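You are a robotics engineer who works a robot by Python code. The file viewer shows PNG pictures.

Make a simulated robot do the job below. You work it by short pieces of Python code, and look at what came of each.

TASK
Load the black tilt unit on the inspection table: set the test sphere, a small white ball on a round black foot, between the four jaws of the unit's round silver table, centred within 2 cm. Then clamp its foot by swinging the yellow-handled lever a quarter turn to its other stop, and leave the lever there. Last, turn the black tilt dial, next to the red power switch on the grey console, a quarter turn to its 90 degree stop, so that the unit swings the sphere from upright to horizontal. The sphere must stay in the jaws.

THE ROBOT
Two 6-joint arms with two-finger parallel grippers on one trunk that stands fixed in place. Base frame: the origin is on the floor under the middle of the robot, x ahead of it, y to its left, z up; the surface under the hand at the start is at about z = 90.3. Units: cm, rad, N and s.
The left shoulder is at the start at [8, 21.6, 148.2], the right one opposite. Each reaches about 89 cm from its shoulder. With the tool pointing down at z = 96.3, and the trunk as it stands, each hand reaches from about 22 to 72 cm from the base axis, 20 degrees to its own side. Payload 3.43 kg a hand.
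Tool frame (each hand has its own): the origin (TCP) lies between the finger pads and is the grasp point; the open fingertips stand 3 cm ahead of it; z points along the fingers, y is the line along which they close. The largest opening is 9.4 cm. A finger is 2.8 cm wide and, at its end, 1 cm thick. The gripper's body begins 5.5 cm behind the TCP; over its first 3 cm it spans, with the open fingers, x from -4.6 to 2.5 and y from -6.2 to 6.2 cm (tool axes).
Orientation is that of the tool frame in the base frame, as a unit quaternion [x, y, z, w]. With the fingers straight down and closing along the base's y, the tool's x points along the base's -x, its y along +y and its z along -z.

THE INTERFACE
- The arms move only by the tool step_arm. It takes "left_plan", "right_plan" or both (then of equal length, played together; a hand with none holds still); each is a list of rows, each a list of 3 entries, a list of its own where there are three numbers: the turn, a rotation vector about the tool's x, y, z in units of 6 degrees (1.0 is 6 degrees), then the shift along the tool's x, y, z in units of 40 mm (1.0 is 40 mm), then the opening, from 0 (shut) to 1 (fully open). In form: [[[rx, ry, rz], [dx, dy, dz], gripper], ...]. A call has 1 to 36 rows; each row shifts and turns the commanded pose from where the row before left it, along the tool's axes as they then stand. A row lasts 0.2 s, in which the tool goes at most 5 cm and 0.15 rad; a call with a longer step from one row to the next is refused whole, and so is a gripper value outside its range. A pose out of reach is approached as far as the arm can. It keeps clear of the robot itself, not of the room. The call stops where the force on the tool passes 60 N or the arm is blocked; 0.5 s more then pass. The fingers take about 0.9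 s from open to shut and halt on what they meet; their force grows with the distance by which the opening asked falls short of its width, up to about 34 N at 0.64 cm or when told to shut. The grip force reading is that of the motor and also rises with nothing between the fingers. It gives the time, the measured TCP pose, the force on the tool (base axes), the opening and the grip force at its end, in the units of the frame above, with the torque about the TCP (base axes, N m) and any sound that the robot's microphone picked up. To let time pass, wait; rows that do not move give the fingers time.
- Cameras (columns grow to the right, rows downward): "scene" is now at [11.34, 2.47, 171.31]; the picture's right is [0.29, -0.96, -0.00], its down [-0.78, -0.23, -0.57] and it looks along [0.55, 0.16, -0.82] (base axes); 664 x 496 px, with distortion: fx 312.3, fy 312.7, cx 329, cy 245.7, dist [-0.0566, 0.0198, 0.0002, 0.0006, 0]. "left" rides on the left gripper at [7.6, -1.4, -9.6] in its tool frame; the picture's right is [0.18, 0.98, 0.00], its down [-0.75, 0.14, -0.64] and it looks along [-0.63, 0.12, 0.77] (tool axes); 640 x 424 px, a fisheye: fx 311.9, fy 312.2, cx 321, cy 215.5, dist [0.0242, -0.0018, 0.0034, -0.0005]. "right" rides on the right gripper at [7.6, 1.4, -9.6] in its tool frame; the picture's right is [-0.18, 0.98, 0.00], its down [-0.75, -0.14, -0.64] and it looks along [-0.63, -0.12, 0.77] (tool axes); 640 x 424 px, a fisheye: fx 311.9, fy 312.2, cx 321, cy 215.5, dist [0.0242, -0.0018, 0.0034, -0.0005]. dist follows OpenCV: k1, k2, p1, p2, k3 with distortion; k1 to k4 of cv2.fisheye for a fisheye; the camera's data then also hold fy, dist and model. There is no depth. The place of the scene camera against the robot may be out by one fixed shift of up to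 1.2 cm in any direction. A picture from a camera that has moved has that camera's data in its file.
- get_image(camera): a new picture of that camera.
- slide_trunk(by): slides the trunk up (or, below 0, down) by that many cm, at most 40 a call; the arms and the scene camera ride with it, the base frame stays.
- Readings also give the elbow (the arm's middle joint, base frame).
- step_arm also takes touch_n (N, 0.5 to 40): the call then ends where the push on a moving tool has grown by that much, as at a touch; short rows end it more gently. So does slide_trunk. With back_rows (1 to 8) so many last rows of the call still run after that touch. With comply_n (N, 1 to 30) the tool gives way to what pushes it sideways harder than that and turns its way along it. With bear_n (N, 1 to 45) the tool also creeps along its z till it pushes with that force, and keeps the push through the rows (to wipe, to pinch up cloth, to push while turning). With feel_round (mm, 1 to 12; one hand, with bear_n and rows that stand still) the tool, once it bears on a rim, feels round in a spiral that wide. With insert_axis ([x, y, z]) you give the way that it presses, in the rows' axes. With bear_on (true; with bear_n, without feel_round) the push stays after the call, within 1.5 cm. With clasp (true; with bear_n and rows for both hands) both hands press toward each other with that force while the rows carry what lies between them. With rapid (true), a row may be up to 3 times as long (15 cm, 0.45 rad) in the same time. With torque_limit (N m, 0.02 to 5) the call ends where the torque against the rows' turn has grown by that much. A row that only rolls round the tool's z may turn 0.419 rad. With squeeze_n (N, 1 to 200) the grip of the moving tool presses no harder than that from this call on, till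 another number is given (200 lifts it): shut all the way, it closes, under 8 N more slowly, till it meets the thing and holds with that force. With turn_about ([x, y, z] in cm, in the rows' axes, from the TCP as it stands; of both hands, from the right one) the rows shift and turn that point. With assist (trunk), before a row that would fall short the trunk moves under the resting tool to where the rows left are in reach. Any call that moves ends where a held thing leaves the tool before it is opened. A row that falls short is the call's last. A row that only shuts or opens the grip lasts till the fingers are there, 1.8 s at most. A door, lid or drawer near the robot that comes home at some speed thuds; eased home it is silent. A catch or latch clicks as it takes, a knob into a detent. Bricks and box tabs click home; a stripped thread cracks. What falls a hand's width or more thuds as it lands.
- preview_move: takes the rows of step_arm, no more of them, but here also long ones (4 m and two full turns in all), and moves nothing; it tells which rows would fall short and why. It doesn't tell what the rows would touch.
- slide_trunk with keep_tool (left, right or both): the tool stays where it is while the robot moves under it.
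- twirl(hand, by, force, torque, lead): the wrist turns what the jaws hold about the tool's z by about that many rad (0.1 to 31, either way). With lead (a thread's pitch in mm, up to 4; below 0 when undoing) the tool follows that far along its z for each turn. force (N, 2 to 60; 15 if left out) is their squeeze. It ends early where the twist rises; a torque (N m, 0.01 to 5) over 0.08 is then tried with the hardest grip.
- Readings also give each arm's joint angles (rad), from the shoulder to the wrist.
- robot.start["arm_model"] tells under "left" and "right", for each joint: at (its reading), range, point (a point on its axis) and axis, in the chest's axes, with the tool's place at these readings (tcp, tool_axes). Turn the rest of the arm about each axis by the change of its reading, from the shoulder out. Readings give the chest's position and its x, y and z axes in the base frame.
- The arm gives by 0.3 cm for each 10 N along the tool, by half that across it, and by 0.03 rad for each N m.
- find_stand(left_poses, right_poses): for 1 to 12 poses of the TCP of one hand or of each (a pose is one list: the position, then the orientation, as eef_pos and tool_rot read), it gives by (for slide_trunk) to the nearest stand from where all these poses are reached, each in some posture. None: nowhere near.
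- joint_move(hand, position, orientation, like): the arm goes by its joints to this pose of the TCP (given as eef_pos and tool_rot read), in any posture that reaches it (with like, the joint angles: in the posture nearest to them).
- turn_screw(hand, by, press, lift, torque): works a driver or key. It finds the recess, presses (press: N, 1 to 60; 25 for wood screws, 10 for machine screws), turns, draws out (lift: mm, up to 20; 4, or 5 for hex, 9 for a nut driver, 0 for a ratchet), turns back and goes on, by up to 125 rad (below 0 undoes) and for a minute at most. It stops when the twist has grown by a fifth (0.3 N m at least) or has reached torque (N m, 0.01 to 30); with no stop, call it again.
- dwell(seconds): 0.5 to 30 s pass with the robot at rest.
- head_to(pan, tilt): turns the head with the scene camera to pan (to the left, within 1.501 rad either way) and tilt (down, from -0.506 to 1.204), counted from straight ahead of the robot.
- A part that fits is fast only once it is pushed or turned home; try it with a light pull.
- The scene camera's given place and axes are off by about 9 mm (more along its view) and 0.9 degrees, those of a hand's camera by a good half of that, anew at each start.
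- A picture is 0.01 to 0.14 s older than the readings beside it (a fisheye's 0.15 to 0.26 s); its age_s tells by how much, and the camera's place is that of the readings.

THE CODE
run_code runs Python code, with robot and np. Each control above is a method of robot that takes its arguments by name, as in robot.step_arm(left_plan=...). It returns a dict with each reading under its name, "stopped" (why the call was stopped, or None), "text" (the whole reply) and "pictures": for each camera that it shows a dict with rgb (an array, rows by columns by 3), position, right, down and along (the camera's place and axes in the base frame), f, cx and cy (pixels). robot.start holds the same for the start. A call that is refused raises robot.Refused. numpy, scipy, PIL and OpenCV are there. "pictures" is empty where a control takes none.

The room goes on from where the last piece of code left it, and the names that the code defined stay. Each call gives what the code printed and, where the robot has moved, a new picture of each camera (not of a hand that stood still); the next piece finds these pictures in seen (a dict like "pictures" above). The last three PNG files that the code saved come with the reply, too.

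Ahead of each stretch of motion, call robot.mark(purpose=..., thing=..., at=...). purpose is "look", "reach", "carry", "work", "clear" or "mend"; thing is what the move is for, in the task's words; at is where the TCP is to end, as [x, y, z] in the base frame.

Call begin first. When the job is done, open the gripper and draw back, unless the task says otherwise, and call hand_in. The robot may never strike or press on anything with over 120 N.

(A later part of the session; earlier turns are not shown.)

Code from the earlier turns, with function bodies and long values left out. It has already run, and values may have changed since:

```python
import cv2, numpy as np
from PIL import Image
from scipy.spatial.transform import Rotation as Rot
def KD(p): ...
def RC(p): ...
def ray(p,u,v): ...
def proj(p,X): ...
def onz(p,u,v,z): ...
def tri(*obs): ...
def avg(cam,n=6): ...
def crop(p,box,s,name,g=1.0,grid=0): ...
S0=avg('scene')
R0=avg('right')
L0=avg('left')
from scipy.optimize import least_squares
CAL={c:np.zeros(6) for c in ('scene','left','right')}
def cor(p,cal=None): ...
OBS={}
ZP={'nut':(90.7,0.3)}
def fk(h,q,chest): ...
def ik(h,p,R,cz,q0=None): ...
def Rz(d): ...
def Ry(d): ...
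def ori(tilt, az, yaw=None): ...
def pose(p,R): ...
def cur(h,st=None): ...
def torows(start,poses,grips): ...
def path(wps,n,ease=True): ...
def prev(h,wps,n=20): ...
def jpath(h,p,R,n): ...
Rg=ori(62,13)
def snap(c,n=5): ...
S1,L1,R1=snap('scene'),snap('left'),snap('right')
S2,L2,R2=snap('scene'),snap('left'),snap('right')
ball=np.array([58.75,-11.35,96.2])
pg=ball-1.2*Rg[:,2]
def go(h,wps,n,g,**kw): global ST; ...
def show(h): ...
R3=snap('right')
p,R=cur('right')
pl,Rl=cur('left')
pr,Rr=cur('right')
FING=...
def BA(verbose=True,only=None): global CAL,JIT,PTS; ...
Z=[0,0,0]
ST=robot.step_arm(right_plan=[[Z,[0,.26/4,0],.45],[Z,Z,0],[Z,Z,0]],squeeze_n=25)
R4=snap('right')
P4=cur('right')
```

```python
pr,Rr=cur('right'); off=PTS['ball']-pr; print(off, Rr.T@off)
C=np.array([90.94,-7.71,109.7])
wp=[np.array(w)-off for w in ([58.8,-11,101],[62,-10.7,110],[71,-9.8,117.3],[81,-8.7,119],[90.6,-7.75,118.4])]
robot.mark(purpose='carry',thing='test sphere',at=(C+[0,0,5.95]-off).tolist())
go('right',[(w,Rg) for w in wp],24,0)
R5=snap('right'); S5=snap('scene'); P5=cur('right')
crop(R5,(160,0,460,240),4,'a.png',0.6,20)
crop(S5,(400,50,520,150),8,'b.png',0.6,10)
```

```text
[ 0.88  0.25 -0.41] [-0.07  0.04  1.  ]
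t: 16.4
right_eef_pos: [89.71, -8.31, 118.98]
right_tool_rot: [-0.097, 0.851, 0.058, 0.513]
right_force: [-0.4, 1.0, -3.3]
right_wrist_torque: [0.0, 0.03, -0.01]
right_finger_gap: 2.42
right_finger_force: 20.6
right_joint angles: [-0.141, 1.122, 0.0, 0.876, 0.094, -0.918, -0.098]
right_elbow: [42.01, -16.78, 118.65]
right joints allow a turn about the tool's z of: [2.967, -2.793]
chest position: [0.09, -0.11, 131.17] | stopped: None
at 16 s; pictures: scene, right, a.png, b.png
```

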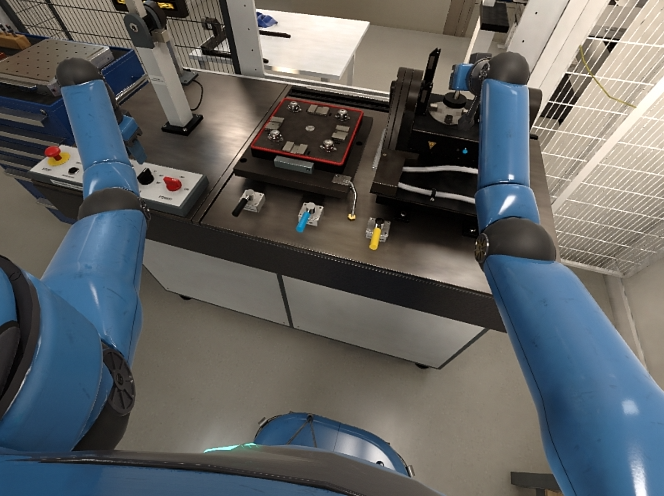

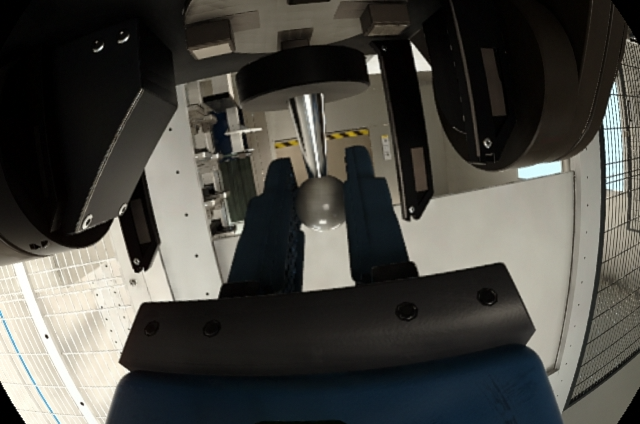

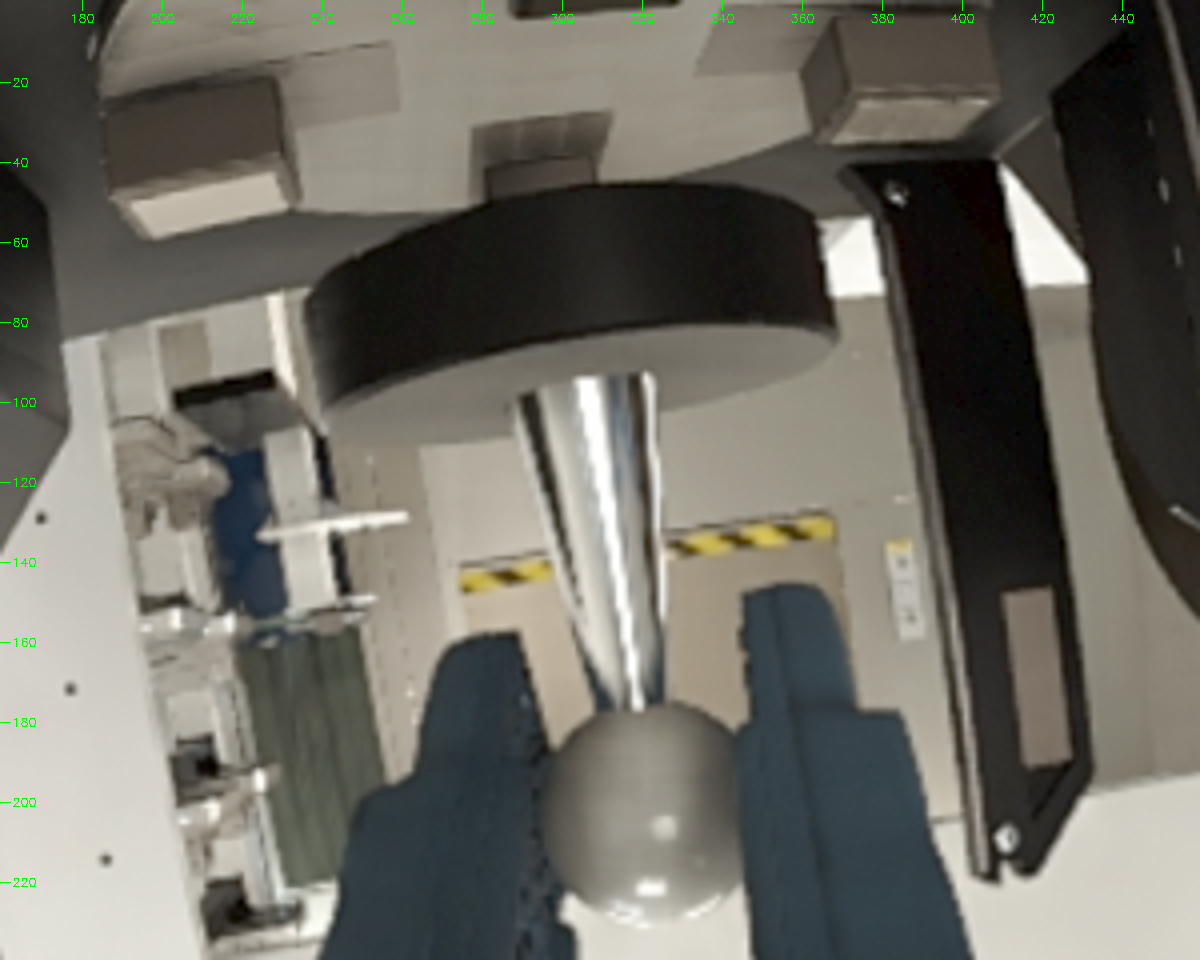

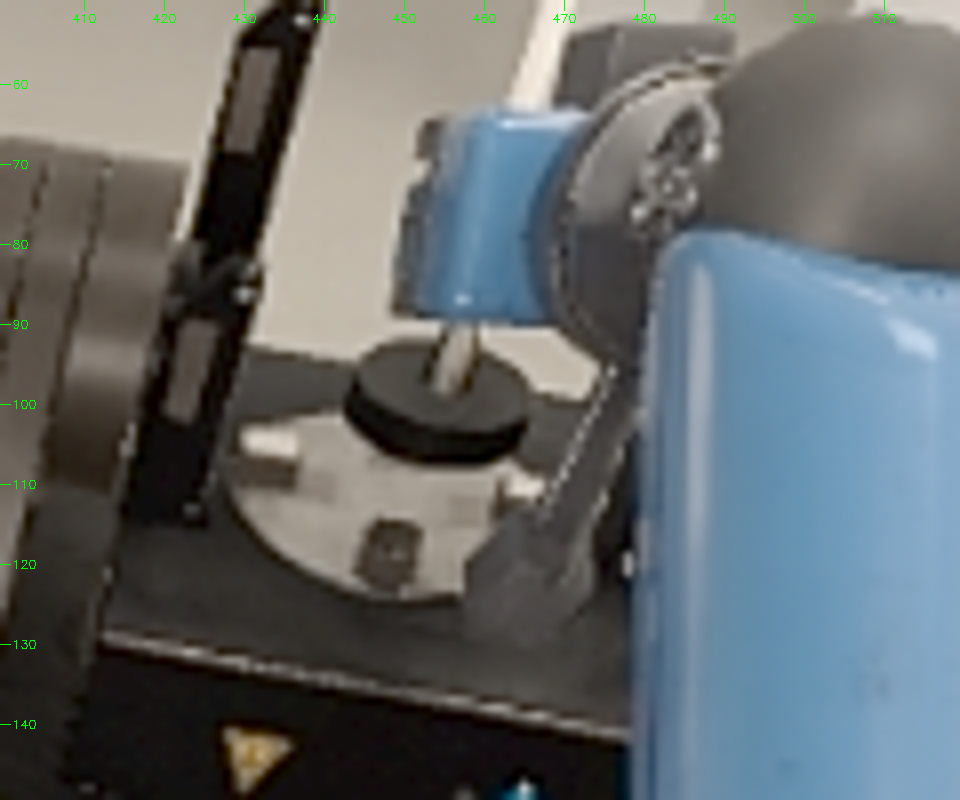

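```python
OBS['jr']+=[(R5,212.9,50.8)]; OBS['jl']+=[(R5,385.4,29.6),(S5,433,104.5)]
OBS['b2']+=[(R5,487.5,143.5),(S5,429.7,85.4)]; OBS['b3']+=[(R5,411,208.7),(S5,437,51.7)]
OBS['b1']+=[(S5,423.2,113.1)]
OBS['foot5']=[(R5,305.3,96.5),(S5,454.7,97.6)]
BA(only=['jn','jr','jf','jl','b2','b3','foot5','ball','hub','lend'])
r=cor(R5); zj=np.mean([PTS[k][2] for k in('jn','jr','jf','jl')])
print('chuck',np.mean([PTS[k] for k in('jn','jr','jf','jl')],0))
for uv in [(230.5,42),(234,51),(372,24),(364,35),(289,3.7),(329,0)]: print(uv,onz(r,*uv,zj))
for uv in [(281,41.5),(307.7,38)]: print('far',onz(r,*uv,zj-1.2))
print('ball from grasp',P5[0]+PTS['ball']-P4[0])
def circ(c,rad,n=80): a=np.linspace(0,2*np.pi,n); return np.array(c)+rad*np.c_[np.cos(a),np.sin(a),0*a]
def overlay(p,box,s,name,pts,g=.6):
    crop(p,box,s,name,g,20); im=np.array(Image.open(name))
    for u,v in proj(cor(p),pts): cv2.circle(im,(int((u-box[0]+.5)*s),int((v-box[1]+.5)*s)),1,(0,255,0),-1)
    Image.fromarray(im).save(name)
f=PTS['foot5']; overlay(R5,(170,0,420,130),5,'a.png',np.r_[circ(f,2.8),circ(f-[0,0,1.2],2.8)])
```

```text
cost 42.84986370655452 w 1.2738910615960497 jit 0.07058865026885637
scene [ 0.62  0.35 -0.01] [ 0.22  0.91 -0.01]
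left [ 0.37 -0.71 -0.26] [ 0.17  0.14 -0.19]
right [-0.07 -0.   -0.34] [0.34 0.14 0.03]
jn [ 87.06  -7.73 110.89] [0.1, 0.2, 0.4]
jr [ 90.95 -11.76 111.03] [0.4, 0.3, 0.3, 0.1]
jf [ 95.14  -7.75 110.9 ] [0.5, 0.4, 0.4]
jl [ 91.34  -3.64 110.84] [0.7, 0.3, 0.0, 0.2, 0.4]
b2 [ 88.01  -1.39 116.93] [0.4, 0.3, 0.5, 1.0, 1.0, 0.0, 0.6]
b3 [ 97.06  -1.35 121.09] [0.6, 1.3, 0.4, 0.4]
foot5 [ 90.52  -8.13 113.95] [0.0, 0.2]
ball [ 58.49 -11.08  96.27] [0.5, 0.6, 0.4, 0.3]
hub [62.62  2.98 94.89] [0.6, 0.4, 0.2, 0.2, 0.3]
lend [54.03  2.9  95.46] [0.2, 0.0, 0.1]
chuck [ 91.12  -7.72 110.92]
(230.5, 42) [ 90.69 -10.91 110.92]
(234, 51) [ 91.87 -10.9  110.92]
(372, 24) [ 90.47  -4.62 110.92]
(364, 35) [ 91.85  -4.62 110.92]
(289, 3.7) [ 87.95  -8.47 110.92]
(329, 0) [ 87.94  -7.03 110.92]
far [ 94.71  -8.45 109.72]
far [ 94.68  -6.93 109.72]
ball from grasp [ 90.56  -8.09 118.59]
at 16 s; pictures: a.png
```

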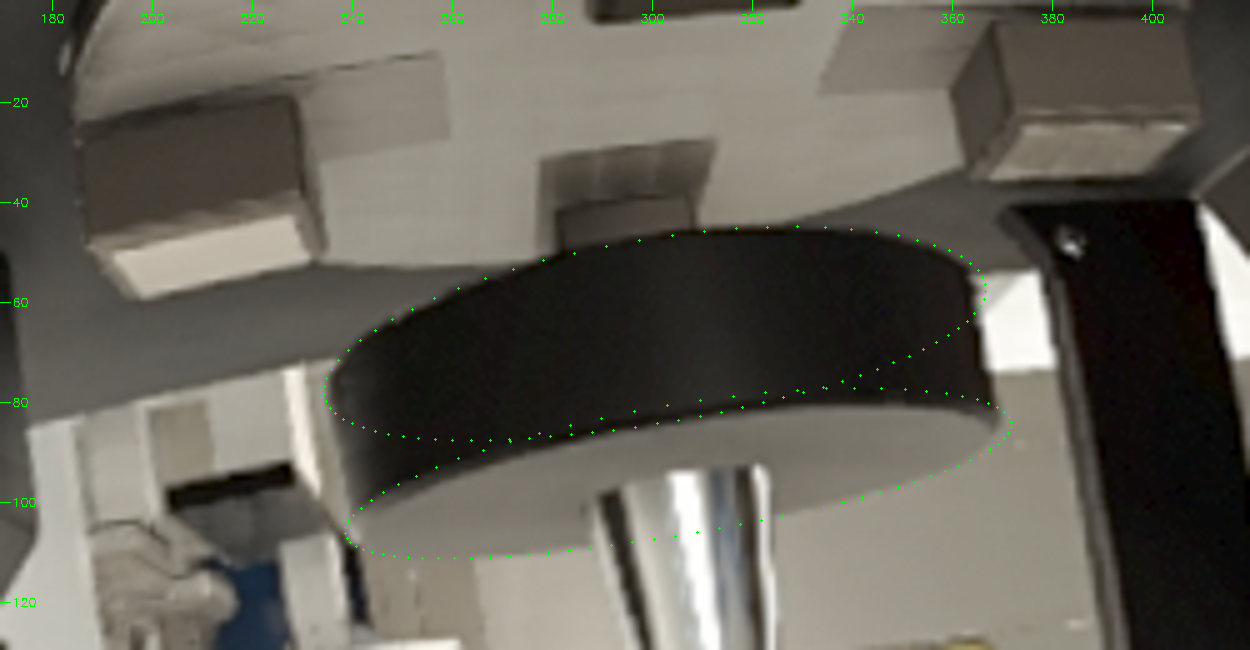

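```python
tgt=P5[0]+[0.6,0.37,-1.3]
robot.mark(purpose='carry',thing='test sphere',at=(tgt+[0,0,-1.7]).tolist())
go('right',[(tgt,P5[1])],3,0)
R6=snap('right'); S6=snap('scene'); P6=cur('right')
f=PTS['foot5']+P6[0]-P5[0]; print('foot',f)
overlay(R6,(170,0,420,130),5,'a.png',np.r_[circ([f[0],f[1],zj],2.73),circ(f-[0,0,1.25],2.73),[PTS['jr'],PTS['jl'],PTS['jn']]])
```

```text
t: 17.4
right_eef_pos: [90.41, -7.8, 117.56]
right_tool_rot: [-0.097, 0.851, 0.058, 0.513]
right_force: [0.9, -0.1, -3.0]
right_wrist_torque: [-0.01, 0.0, -0.02]
right_finger_gap: 2.42
right_finger_force: 20.4
right_joint angles: [-0.148, 1.136, 0.0, 0.803, 0.091, -0.857, -0.096]
right_elbow: [42.2, -16.48, 119.04]
right joints allow a turn about the tool's z of: [2.967, -2.793]
chest position: [0.08, -0.12, 131.17] | stopped: None
foot [ 91.22  -7.62 112.53]
at 17 s; pictures: scene, right, a.png
```

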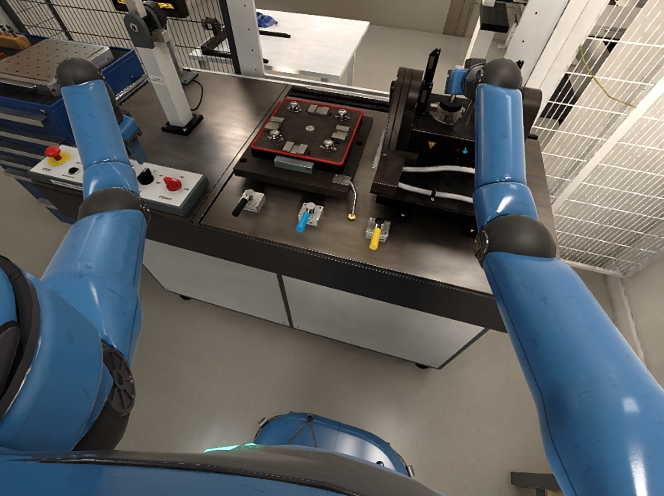

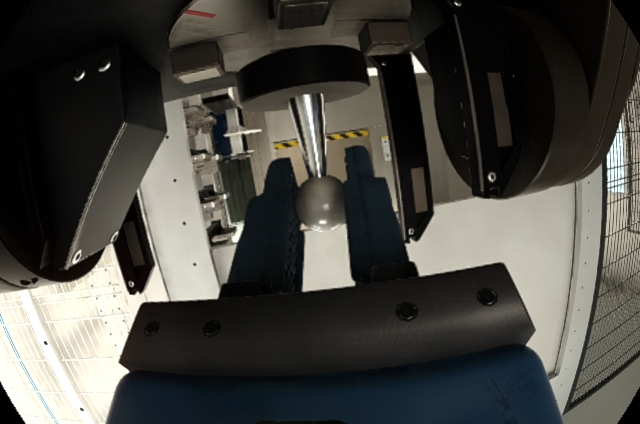

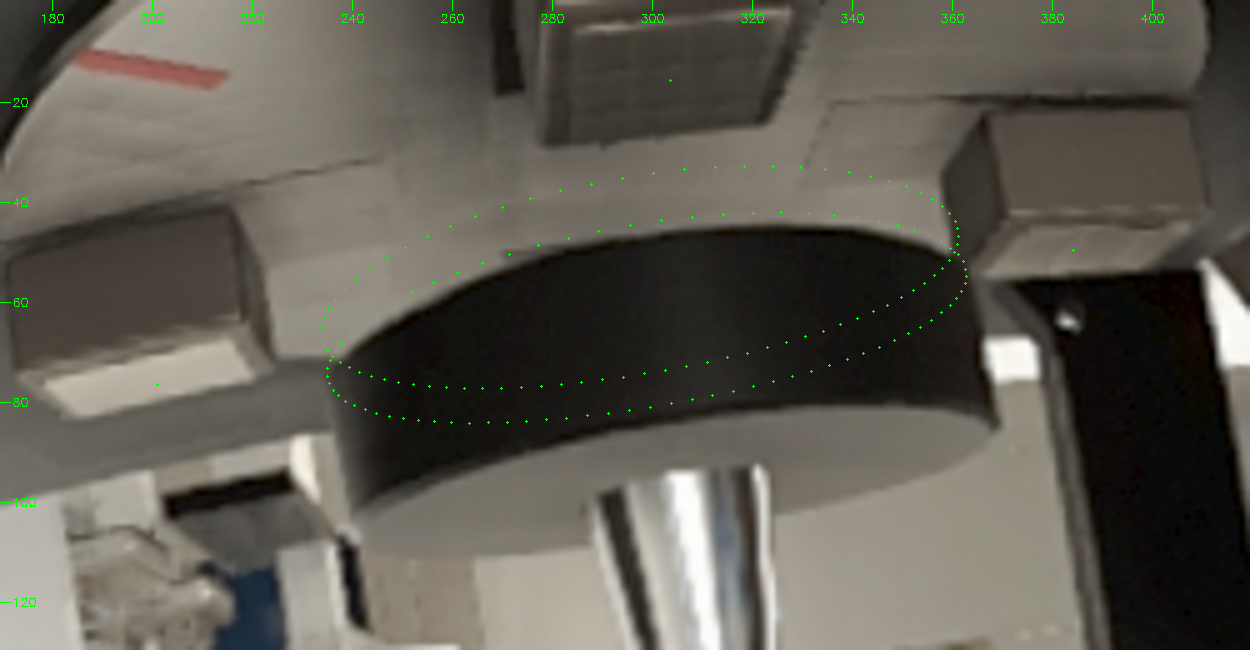

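```python
p,R=cur('right')
ps=[(p+np.array([-0.05*min(1,(i+1)/2),-0.15*min(1,(i+1)/2),-dz]),R) for i,dz in enumerate([.25,.55,.85,1.1,1.3,1.48,1.62,1.75,1.88,2.0,2.12])]
ST=robot.step_arm(right_plan=torows((p,R),ps,0),touch_n=4); show('right')
R7=snap('right'); S7=snap('scene')
crop(R7,(160,0,460,240),4,'a.png',0.6,20); crop(S7,(400,50,520,150),8,'b.png',0.6,10)
```

```text
t: 19.8
right_eef_pos: [90.38, -8.01, 116.1]
right_tool_rot: [-0.098, 0.851, 0.059, 0.513]
right_force: [-0.9, -0.7, -1.2]
right_wrist_torque: [0.01, 0.01, -0.02]
right_finger_gap: 2.42
right_finger_force: 20.0
right_joint angles: [-0.145, 1.117, 0.0, 0.794, 0.098, -0.829, -0.105]
right_elbow: [41.63, -16.56, 118.47]
right joints allow a turn about the tool's z of: [2.967, -2.793]
chest position: [0.03, -0.12, 131.17]
stopped in row 9 (right hand): the force on the tool changed by as much as was asked; the commanded pose now lies on the row's line, as far along as the tool got | stopped: stopped in row 9 (right hand): the force on the tool changed by as much as was asked; the commanded pose now lies on the row's line, as far along as the tool got
at 20 s; pictures: scene, right, a.png, b.png
```

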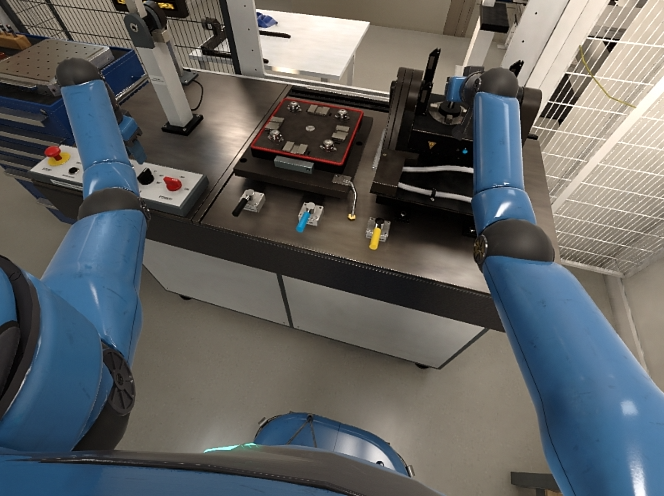

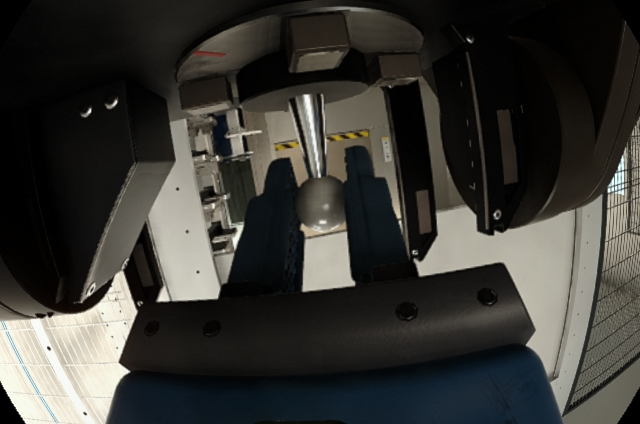

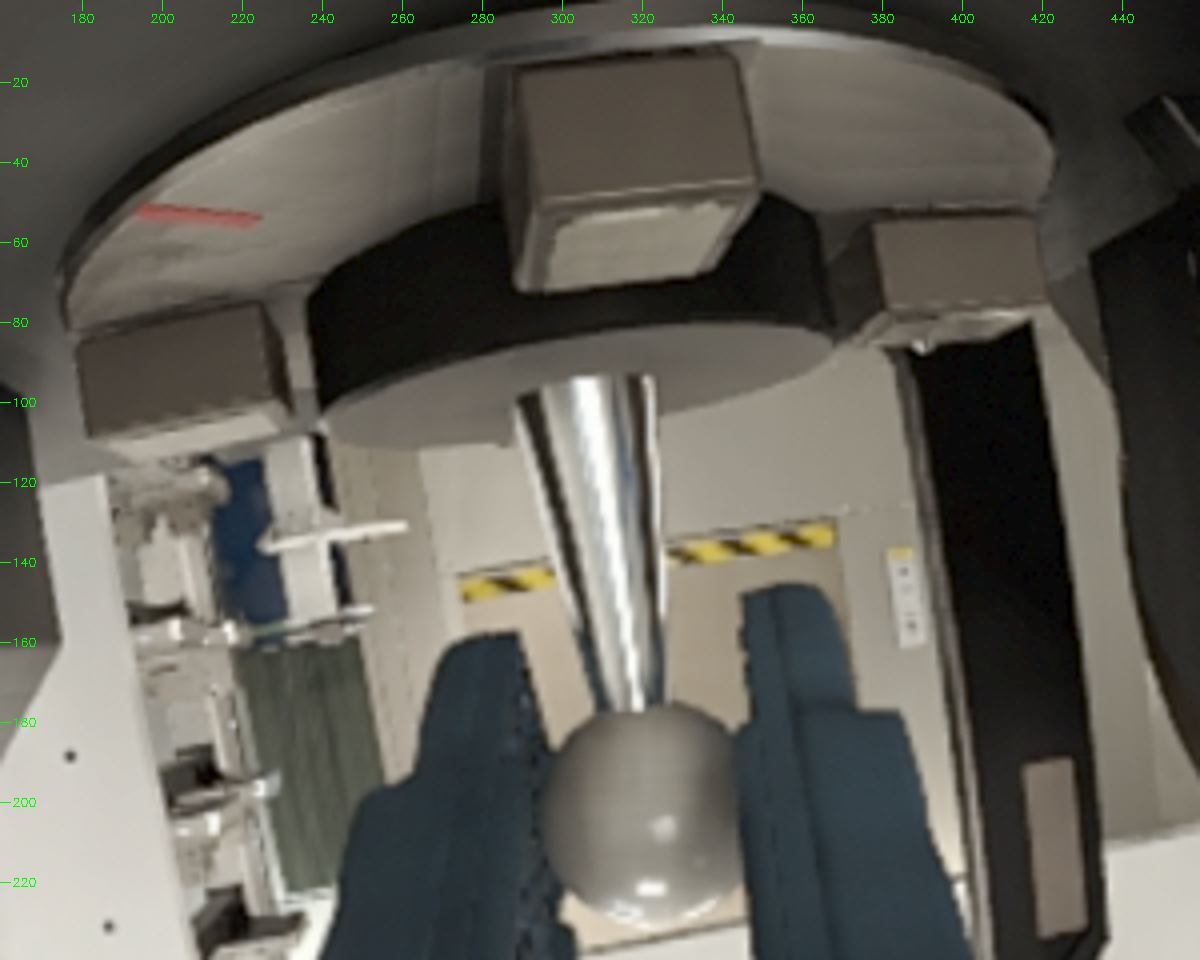

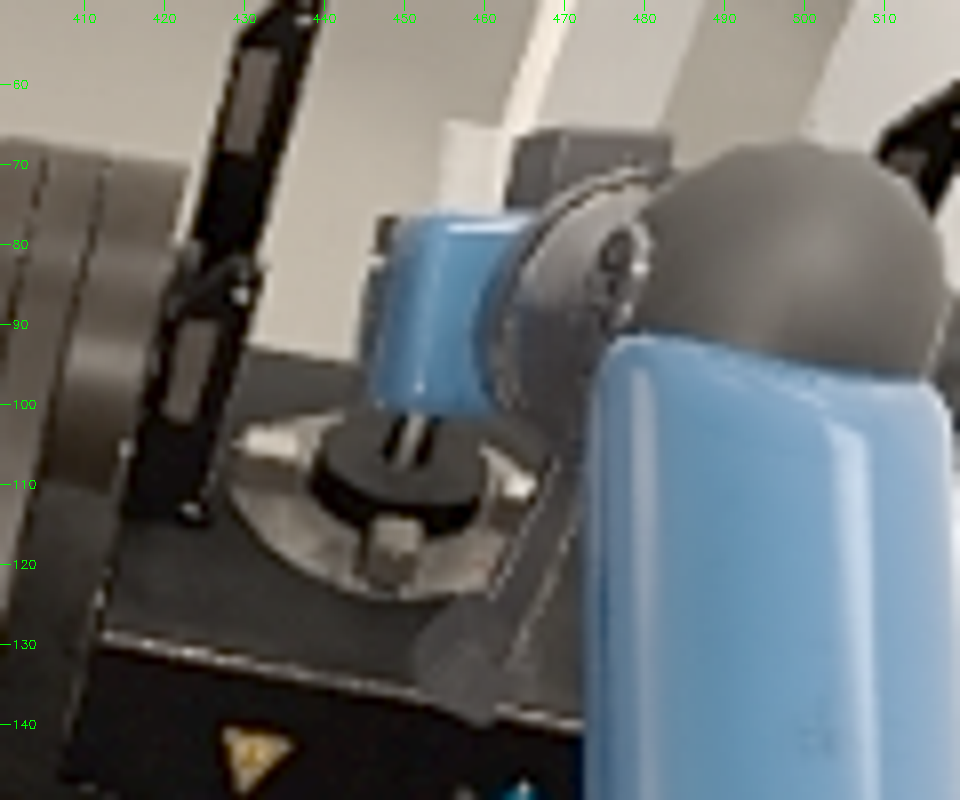

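```python
OBS['lend']+=[(R4,619,148.3)]
r2,r4=cor(R2),cor(R4)
h0=tri((r2,492,70.5),(r4,538,139.5),(cor(S2),377,228.5),(cor(S0),368.7,266))
print('handle root',h0,'end',tri(*[(cor(p),u,v) for p,u,v in OBS['lend']]))
H=np.array([62.45,2.97,94.9]); Gl=np.array([56.2,2.93,95.05])
Rv=Rot.from_euler('x',-10,degrees=True).as_matrix()@ori(24,0); print(Rv)
pv=Gl-1.5*Rv[:,2]
q=ST['right_joint angles']
for a in (0,30,60,90,95,0,-30,-60,-90):
    q,e=ik('right',H+Rz(a)@(pv-H),Rz(a)@Rv,131.17,q); print(a,q,e)
print('pre',ik('right',pv-6*Rv[:,2],Rv,131.17),'post',ik('right',H+Rz(90)@(pv-7*Rv[:,2]-H),Rz(90)@Rv,131.17))
overlay(R4,(440,50,640,190),6,'a.png',np.r_[circ(H,1.25),[Gl,PTS['lend'],h0[0]]])
```

```text
handle root (array([59.8 ,  2.94, 94.93]), [0.15, 0.14, 0.1, 0.08]) end (array([54.01,  2.88, 95.48]), [0.07, 0.02, 0.09, 0.06])
[[-0.91  0.    0.41]
 [-0.07  0.98 -0.16]
 [-0.4  -0.17 -0.9 ]]
0 [-0.62  0.47  0.    1.69 -0.39 -1.87  0.41] 0.0
30 [-0.47  0.37  0.    1.84 -0.14 -1.78 -0.15] 0.0
60 [-0.29  0.41  0.    1.78  0.17 -1.77 -0.73] 0.0
90 [-0.18  0.56  0.    1.53  0.39 -1.82 -1.28] 0.0
95 [-0.17  0.59  0.    1.47  0.42 -1.83 -1.37] 0.0
0 [-0.62  0.47  0.    1.69 -0.39 -1.87  0.41] 0.0
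-30 [-0.68  0.66  0.    1.34 -0.49 -1.96  0.97] 0.0
-60 [-0.67  0.95  0.    0.79 -0.42 -1.95  1.56] 0.0
-90 [-0.6   1.24  0.    0.22 -0.26 -1.78  2.12] 3.06
pre (array([-0.67,  0.5 ,  0.  ,  1.8 , -0.43, -2.01,  0.38]), 0.7) post (array([-0.13,  0.6 ,  0.  ,  1.67,  0.44, -2.  , -1.24]), 0.0)
at 20 s; pictures: a.png
```

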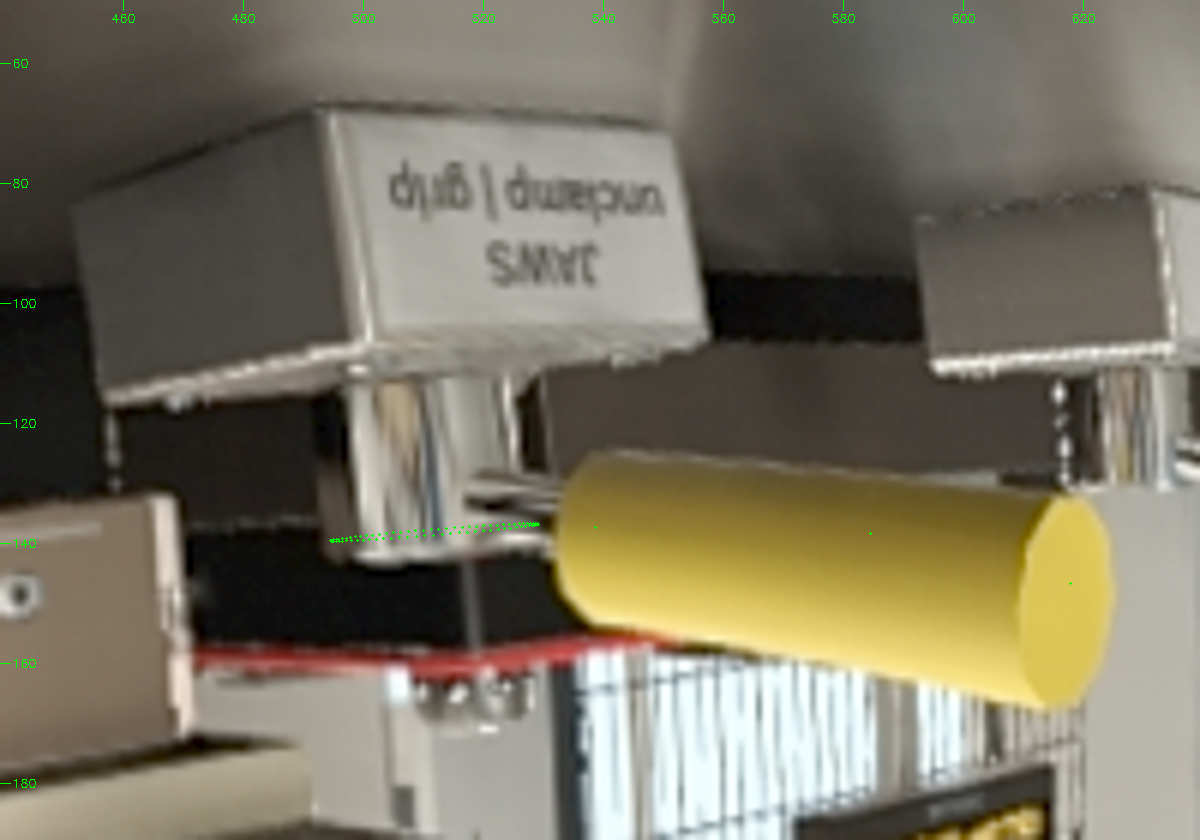

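```python
Gl=np.array([56.0,2.92,95.2]); Rv=Rot.from_euler('x',-8,degrees=True).as_matrix()@ori(32,0); pv=Gl-1.5*Rv[:,2]
p,R=cur('right')
wps=[(p,R),(p-6.5*R[:,2],R),(np.array([67,-4.5,112.]),ori(47,8)),(pv-7.5*Rv[:,2]+[1.5,-.5,0],Rv),(pv-4.5*Rv[:,2],Rv)]
ps=path(wps,20); rows=torows((p,R),ps,.52)
t=robot.preview_move(right_plan=rows)['text']; print(t)
if t.startswith('every'):
    robot.mark(purpose='clear',thing='test sphere',at=wps[1][0].tolist())
    ST=robot.step_arm(right_plan=[[Z,Z,.52]]); print(ST['right_finger_gap'],ST['stopped'])
    robot.mark(purpose='reach',thing='yellow-handled lever',at=pv.tolist())
    go('right',wps[1:],20,.52)
    R8=snap('right'); S8=snap('scene')
    overlay(R8,(200,40,460,260),4,'a.png',np.r_[circ(H,1.25),[Gl,PTS['lend'],h0[0]]]); crop(S8,(400,50,520,150),8,'b.png',0.6,10)
```

```text
every row is in reach
4.91 None
t: 25.2
right_eef_pos: [52.67, 3.72, 100.35]
right_tool_rot: [-0.018, 0.959, -0.067, 0.274]
right_force: [-0.4, -0.1, 0.4]
right_wrist_torque: [0.0, 0.01, -0.02]
right_finger_gap: 4.91
right_finger_force: 0.0
right_joint angles: [-0.688, 0.4, 0.0, 1.894, -0.466, -1.885, 0.412]
right_elbow: [21.35, -10.42, 99.08]
right joints allow a turn about the tool's z of: [2.443, -3.316]
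chest position: [-0.0, -0.11, 131.17] | stopped: None
at 25 s; pictures: scene, right, a.png, b.png
```

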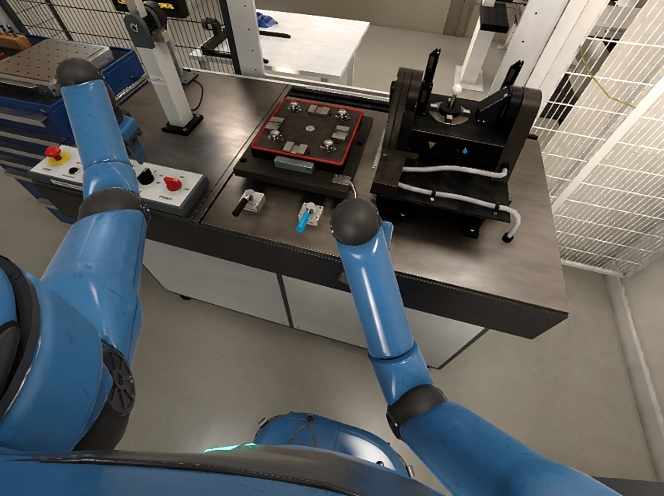

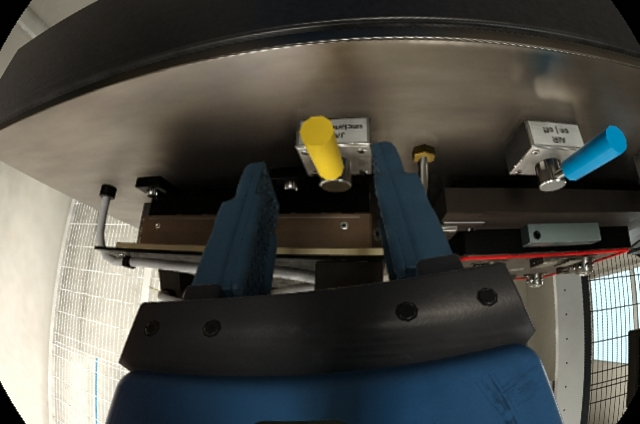

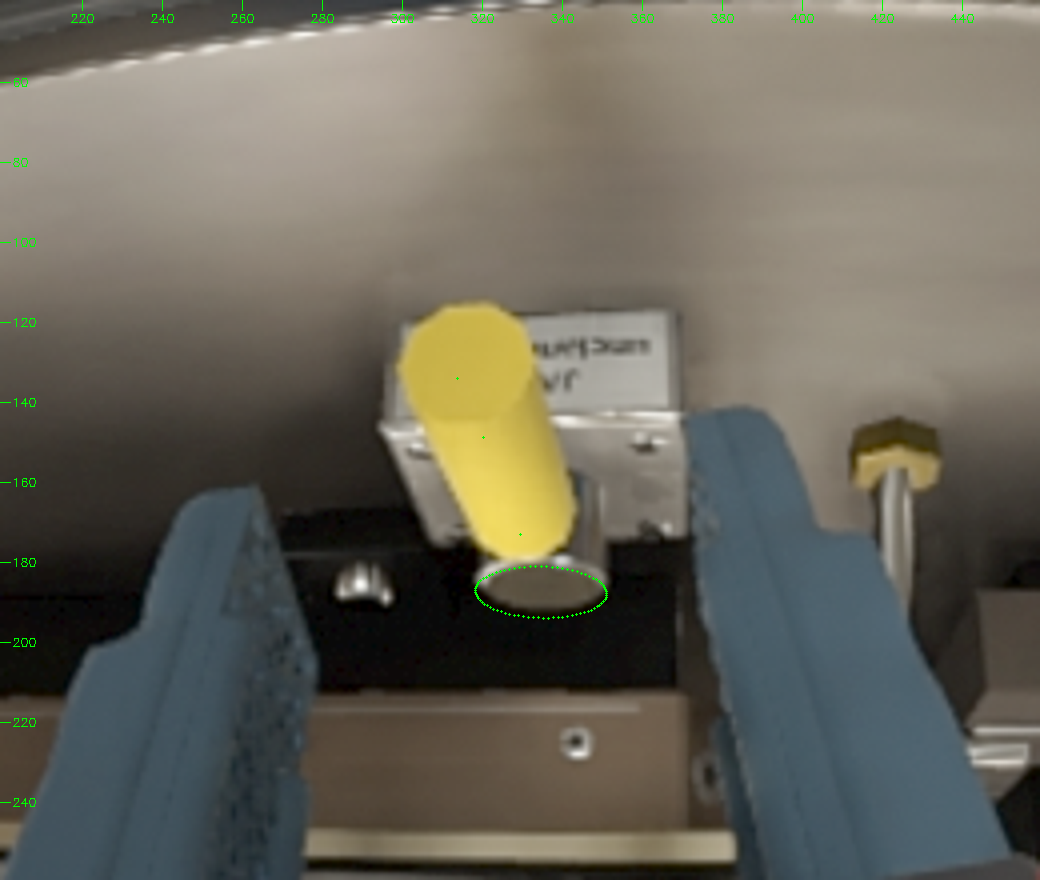

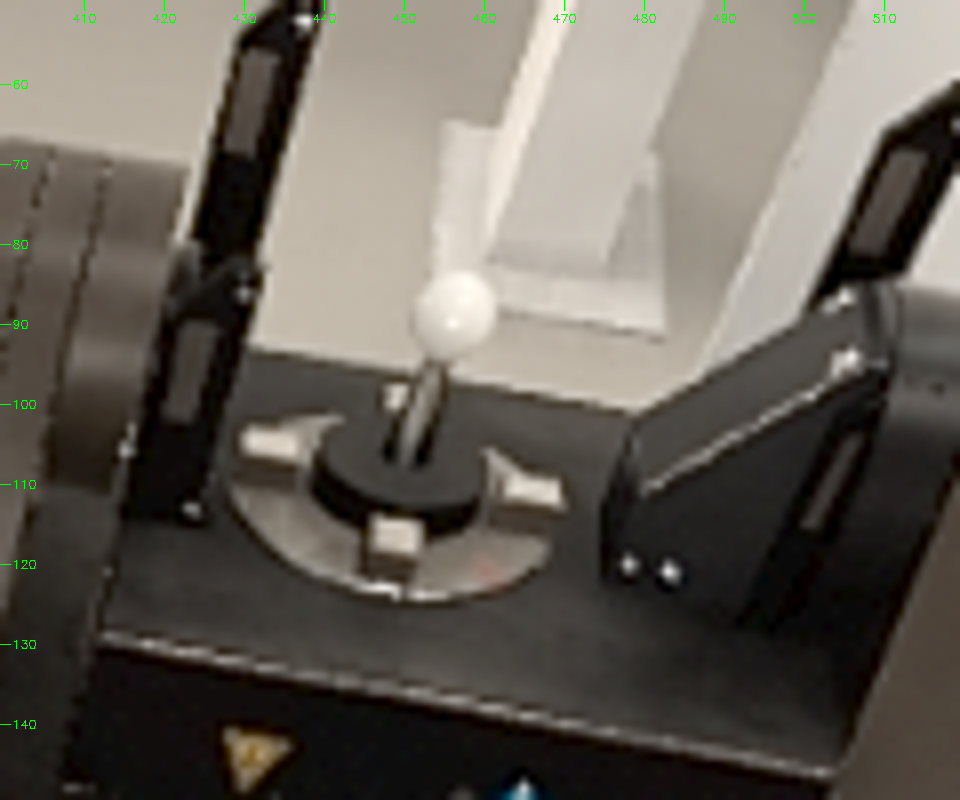

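```python
Gl=np.array([56.0,3.0,95.05]); pv=Gl-1.5*Rv[:,2]
robot.mark(purpose='reach',thing='yellow-handled lever',at=pv.tolist())
rows=torows(cur('right'),path([cur('right'),(pv,Rv)],5),[.52,.5,.47,.44,.4])+[[Z,Z,0]]
ST=robot.step_arm(right_plan=rows,squeeze_n=18); show('right')
```

```text
t: 28.1
right_eef_pos: [55.37, 3.25, 96.29]
right_tool_rot: [-0.02, 0.959, -0.067, 0.275]
right_force: [0.2, -1.2, 0.6]
right_wrist_torque: [-0.02, 0.0, 0.04]
right_finger_gap: 2.18
right_finger_force: 15.8
right_joint angles: [-0.641, 0.38, 0.0, 1.778, -0.431, -1.74, 0.433]
right_elbow: [21.69, -11.35, 98.98]
right joints allow a turn about the tool's z of: [2.443, -3.316]
chest position: [0.05, -0.05, 131.28] | stopped: None
at 28 s; pictures: scene, right
```

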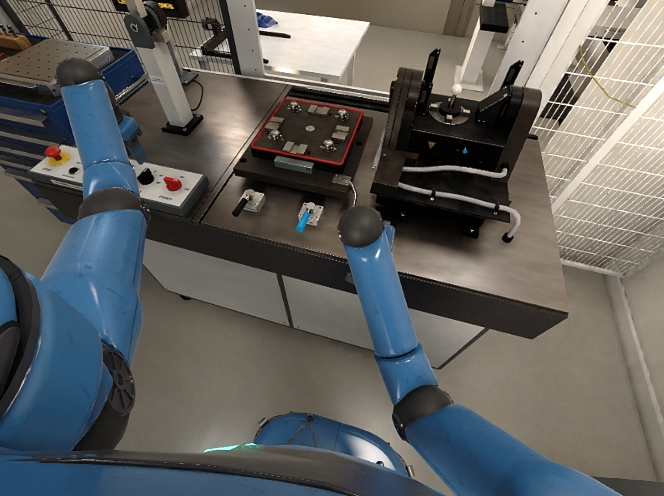

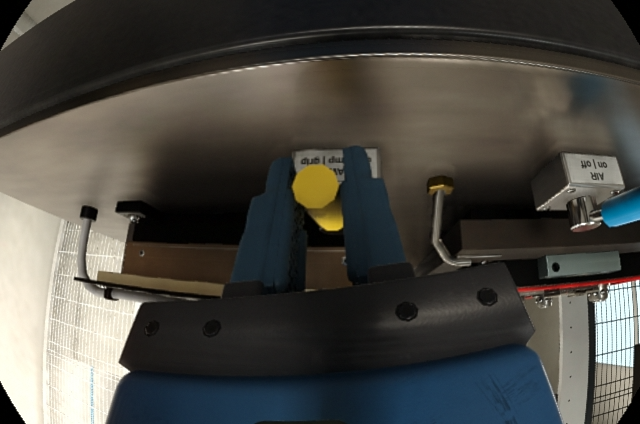

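```python
PV0=cur('right'); H=np.array([62.5,2.98,94.9])
def arc(P0,c,angs): return [(c+Rz(a)@(P0[0]-c),Rz(a)@P0[1]) for a in angs]
def turned(h,P0): return np.degrees(Rot.from_matrix(cur(h)[1]@P0[1].T).as_rotvec())
angs=np.cumsum([1.5,2,2.5,3.5]+[4.5]*16+[3,2,1.5])
ps=arc(PV0,H,angs); rows=torows(PV0,ps,0)
t=robot.preview_move(right_plan=rows)['text']; print(t,angs[-1])
if t.startswith('every'):
    robot.mark(purpose='work',thing='yellow-handled lever',at=arc(PV0,H,[90])[0][0].tolist())
    ST=robot.step_arm(right_plan=rows,touch_n=14); show('right'); print(turned('right',PV0))
```

```text
every row is in reach 88.0
t: 33.4
right_eef_pos: [61.85, -4.15, 96.38]
right_tool_rot: [0.682, -0.674, -0.146, -0.244]
right_force: [-2.7, 0.3, 0.1]
right_wrist_torque: [0.01, 0.04, 0.1]
right_finger_gap: 2.18
right_finger_force: 15.8
right_joint angles: [-0.127, 0.538, 0.0, 1.518, 0.546, -1.787, -1.258]
right_elbow: [29.37, -18.88, 101.98]
right joints allow a turn about the tool's z of: [4.189, -1.745]
chest position: [0.04, -0.04, 131.28] | stopped: None
[ 0.32 -0.   88.36]
at 33 s; pictures: scene, right
```

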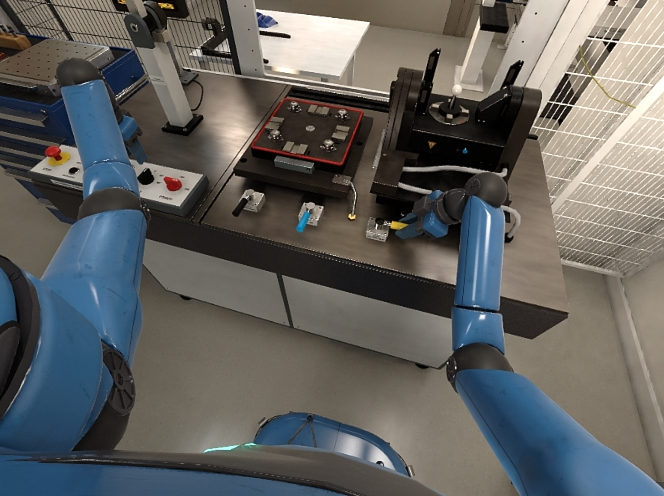

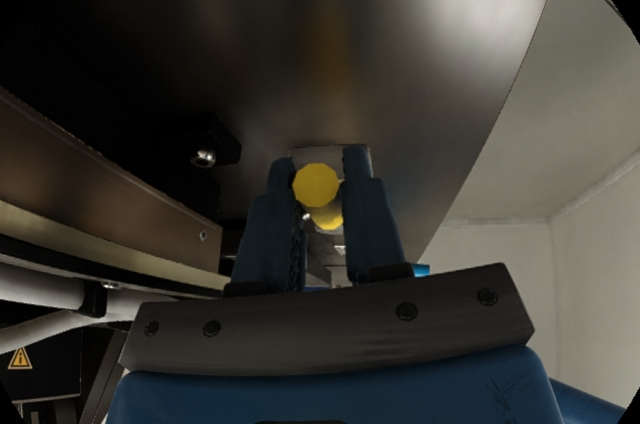

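```python
P=cur('right'); ST=robot.step_arm(right_plan=torows(P,arc(P,H,np.arange(1,9)*1.0),0),touch_n=6); show('right'); print(turned('right',PV0))
S9=snap('scene'); crop(S9,(400,50,520,150),8,'b.png',0.6,10)
```

```text
t: 35.3
right_eef_pos: [62.24, -4.2, 96.23]
right_tool_rot: [0.71, -0.645, -0.154, -0.235]
right_force: [-4.8, 1.4, 1.9]
right_wrist_torque: [0.0, -0.07, -0.17]
right_finger_gap: 2.18
right_finger_force: 16.1
right_joint angles: [-0.12, 0.578, 0.0, 1.449, 0.565, -1.812, -1.347]
right_elbow: [30.84, -18.84, 103.17]
right joints allow a turn about the tool's z of: [4.363, -1.571]
chest position: [-0.16, -0.01, 131.11]
heard: click
stopped in row 7 (right hand): the force on the tool changed by as much as was asked; the commanded pose now lies on the row's line, as far along as the tool got | stopped: stopped in row 7 (right hand): the force on the tool changed by as much as was asked; the commanded pose now lies on the row's line, as far along as the tool got
[ 0.05  0.34 93.16]
at 35 s; pictures: scene, right, b.png
```

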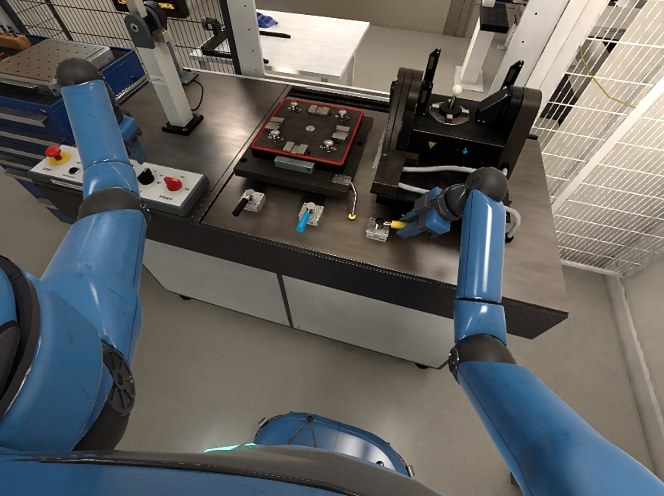

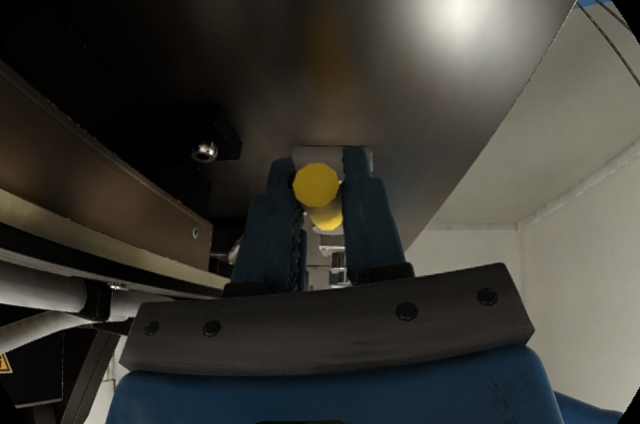

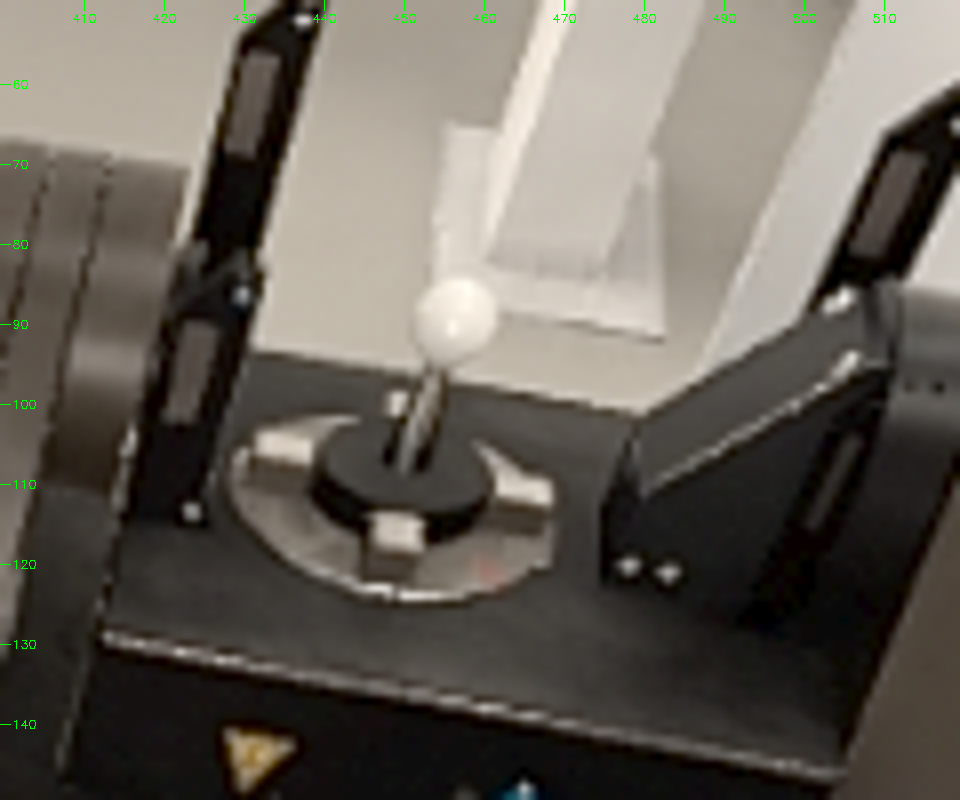

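```python
p,R=cur('right'); pe=np.array([53,-13,107.]); Re=ori(40,45,62)
wps=[(p-5*R[:,2],R),(pe,Re)]
rows=[[Z,Z,.42]]+torows((p,R),path([(p,R)]+wps,10),[.42]*5+list(np.linspace(.5,1,5)))
t=robot.preview_move(right_plan=rows)['text']; print(t)
if t.startswith('every'):
    robot.mark(purpose='clear',thing='yellow-handled lever',at=pe.tolist())
    ST=robot.step_arm(right_plan=rows); show('right')
S10,L10=snap('scene'),snap('left')
crop(S10,(350,60,520,280),5,'b.png',0.6,10)
D=np.array([59.7,68.6,94.1]); print({k:PTS[k] for k in ('d0','d45','d90','mark0','mark1','barback','on','off')})
overlay(L10,(260,60,370,170),9,'a.png',np.r_[circ(D,1.9),[D,D+[0,0,2.4]]],.45)
overlay(L1,(265,0,335,70),13,'c.png',np.r_[circ(D,1.9),[D,D+[0,0,2.4]]],.45)
```

```text
every row is in reach
t: 39.3
right_eef_pos: [53.31, -13.14, 106.8]
right_tool_rot: [-0.488, 0.801, 0.085, 0.335]
right_force: [0.1, 0.5, 0.2]
right_wrist_torque: [0.03, 0.03, 0.03]
right_finger_gap: 9.39
right_finger_force: 0.1
right_joint angles: [0.03, 0.33, 0.0, 2.224, 0.545, -1.97, -0.757]
right_elbow: [23.29, -21.86, 98.14]
right joints allow a turn about the tool's z of: [3.665, -2.094]
chest position: [-0.05, 0.09, 131.2] | stopped: None
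{'d0': array([63.64, 68.58, 93.66]), 'd45': array([62.54, 65.78, 93.7 ]), 'd90': array([59.68, 64.78, 93.78]), 'mark0': array([59.94, 68.54, 96.8 ]), 'mark1': array([61.67, 68.6 , 96.54]), 'barback': array([57.44, 68.53, 96.35]), 'on': array([59.69, 55.71, 93.76]), 'off': array([63.61, 59.5 , 93.78])}
at 39 s; pictures: scene, right, b.png, a.png, c.png
```

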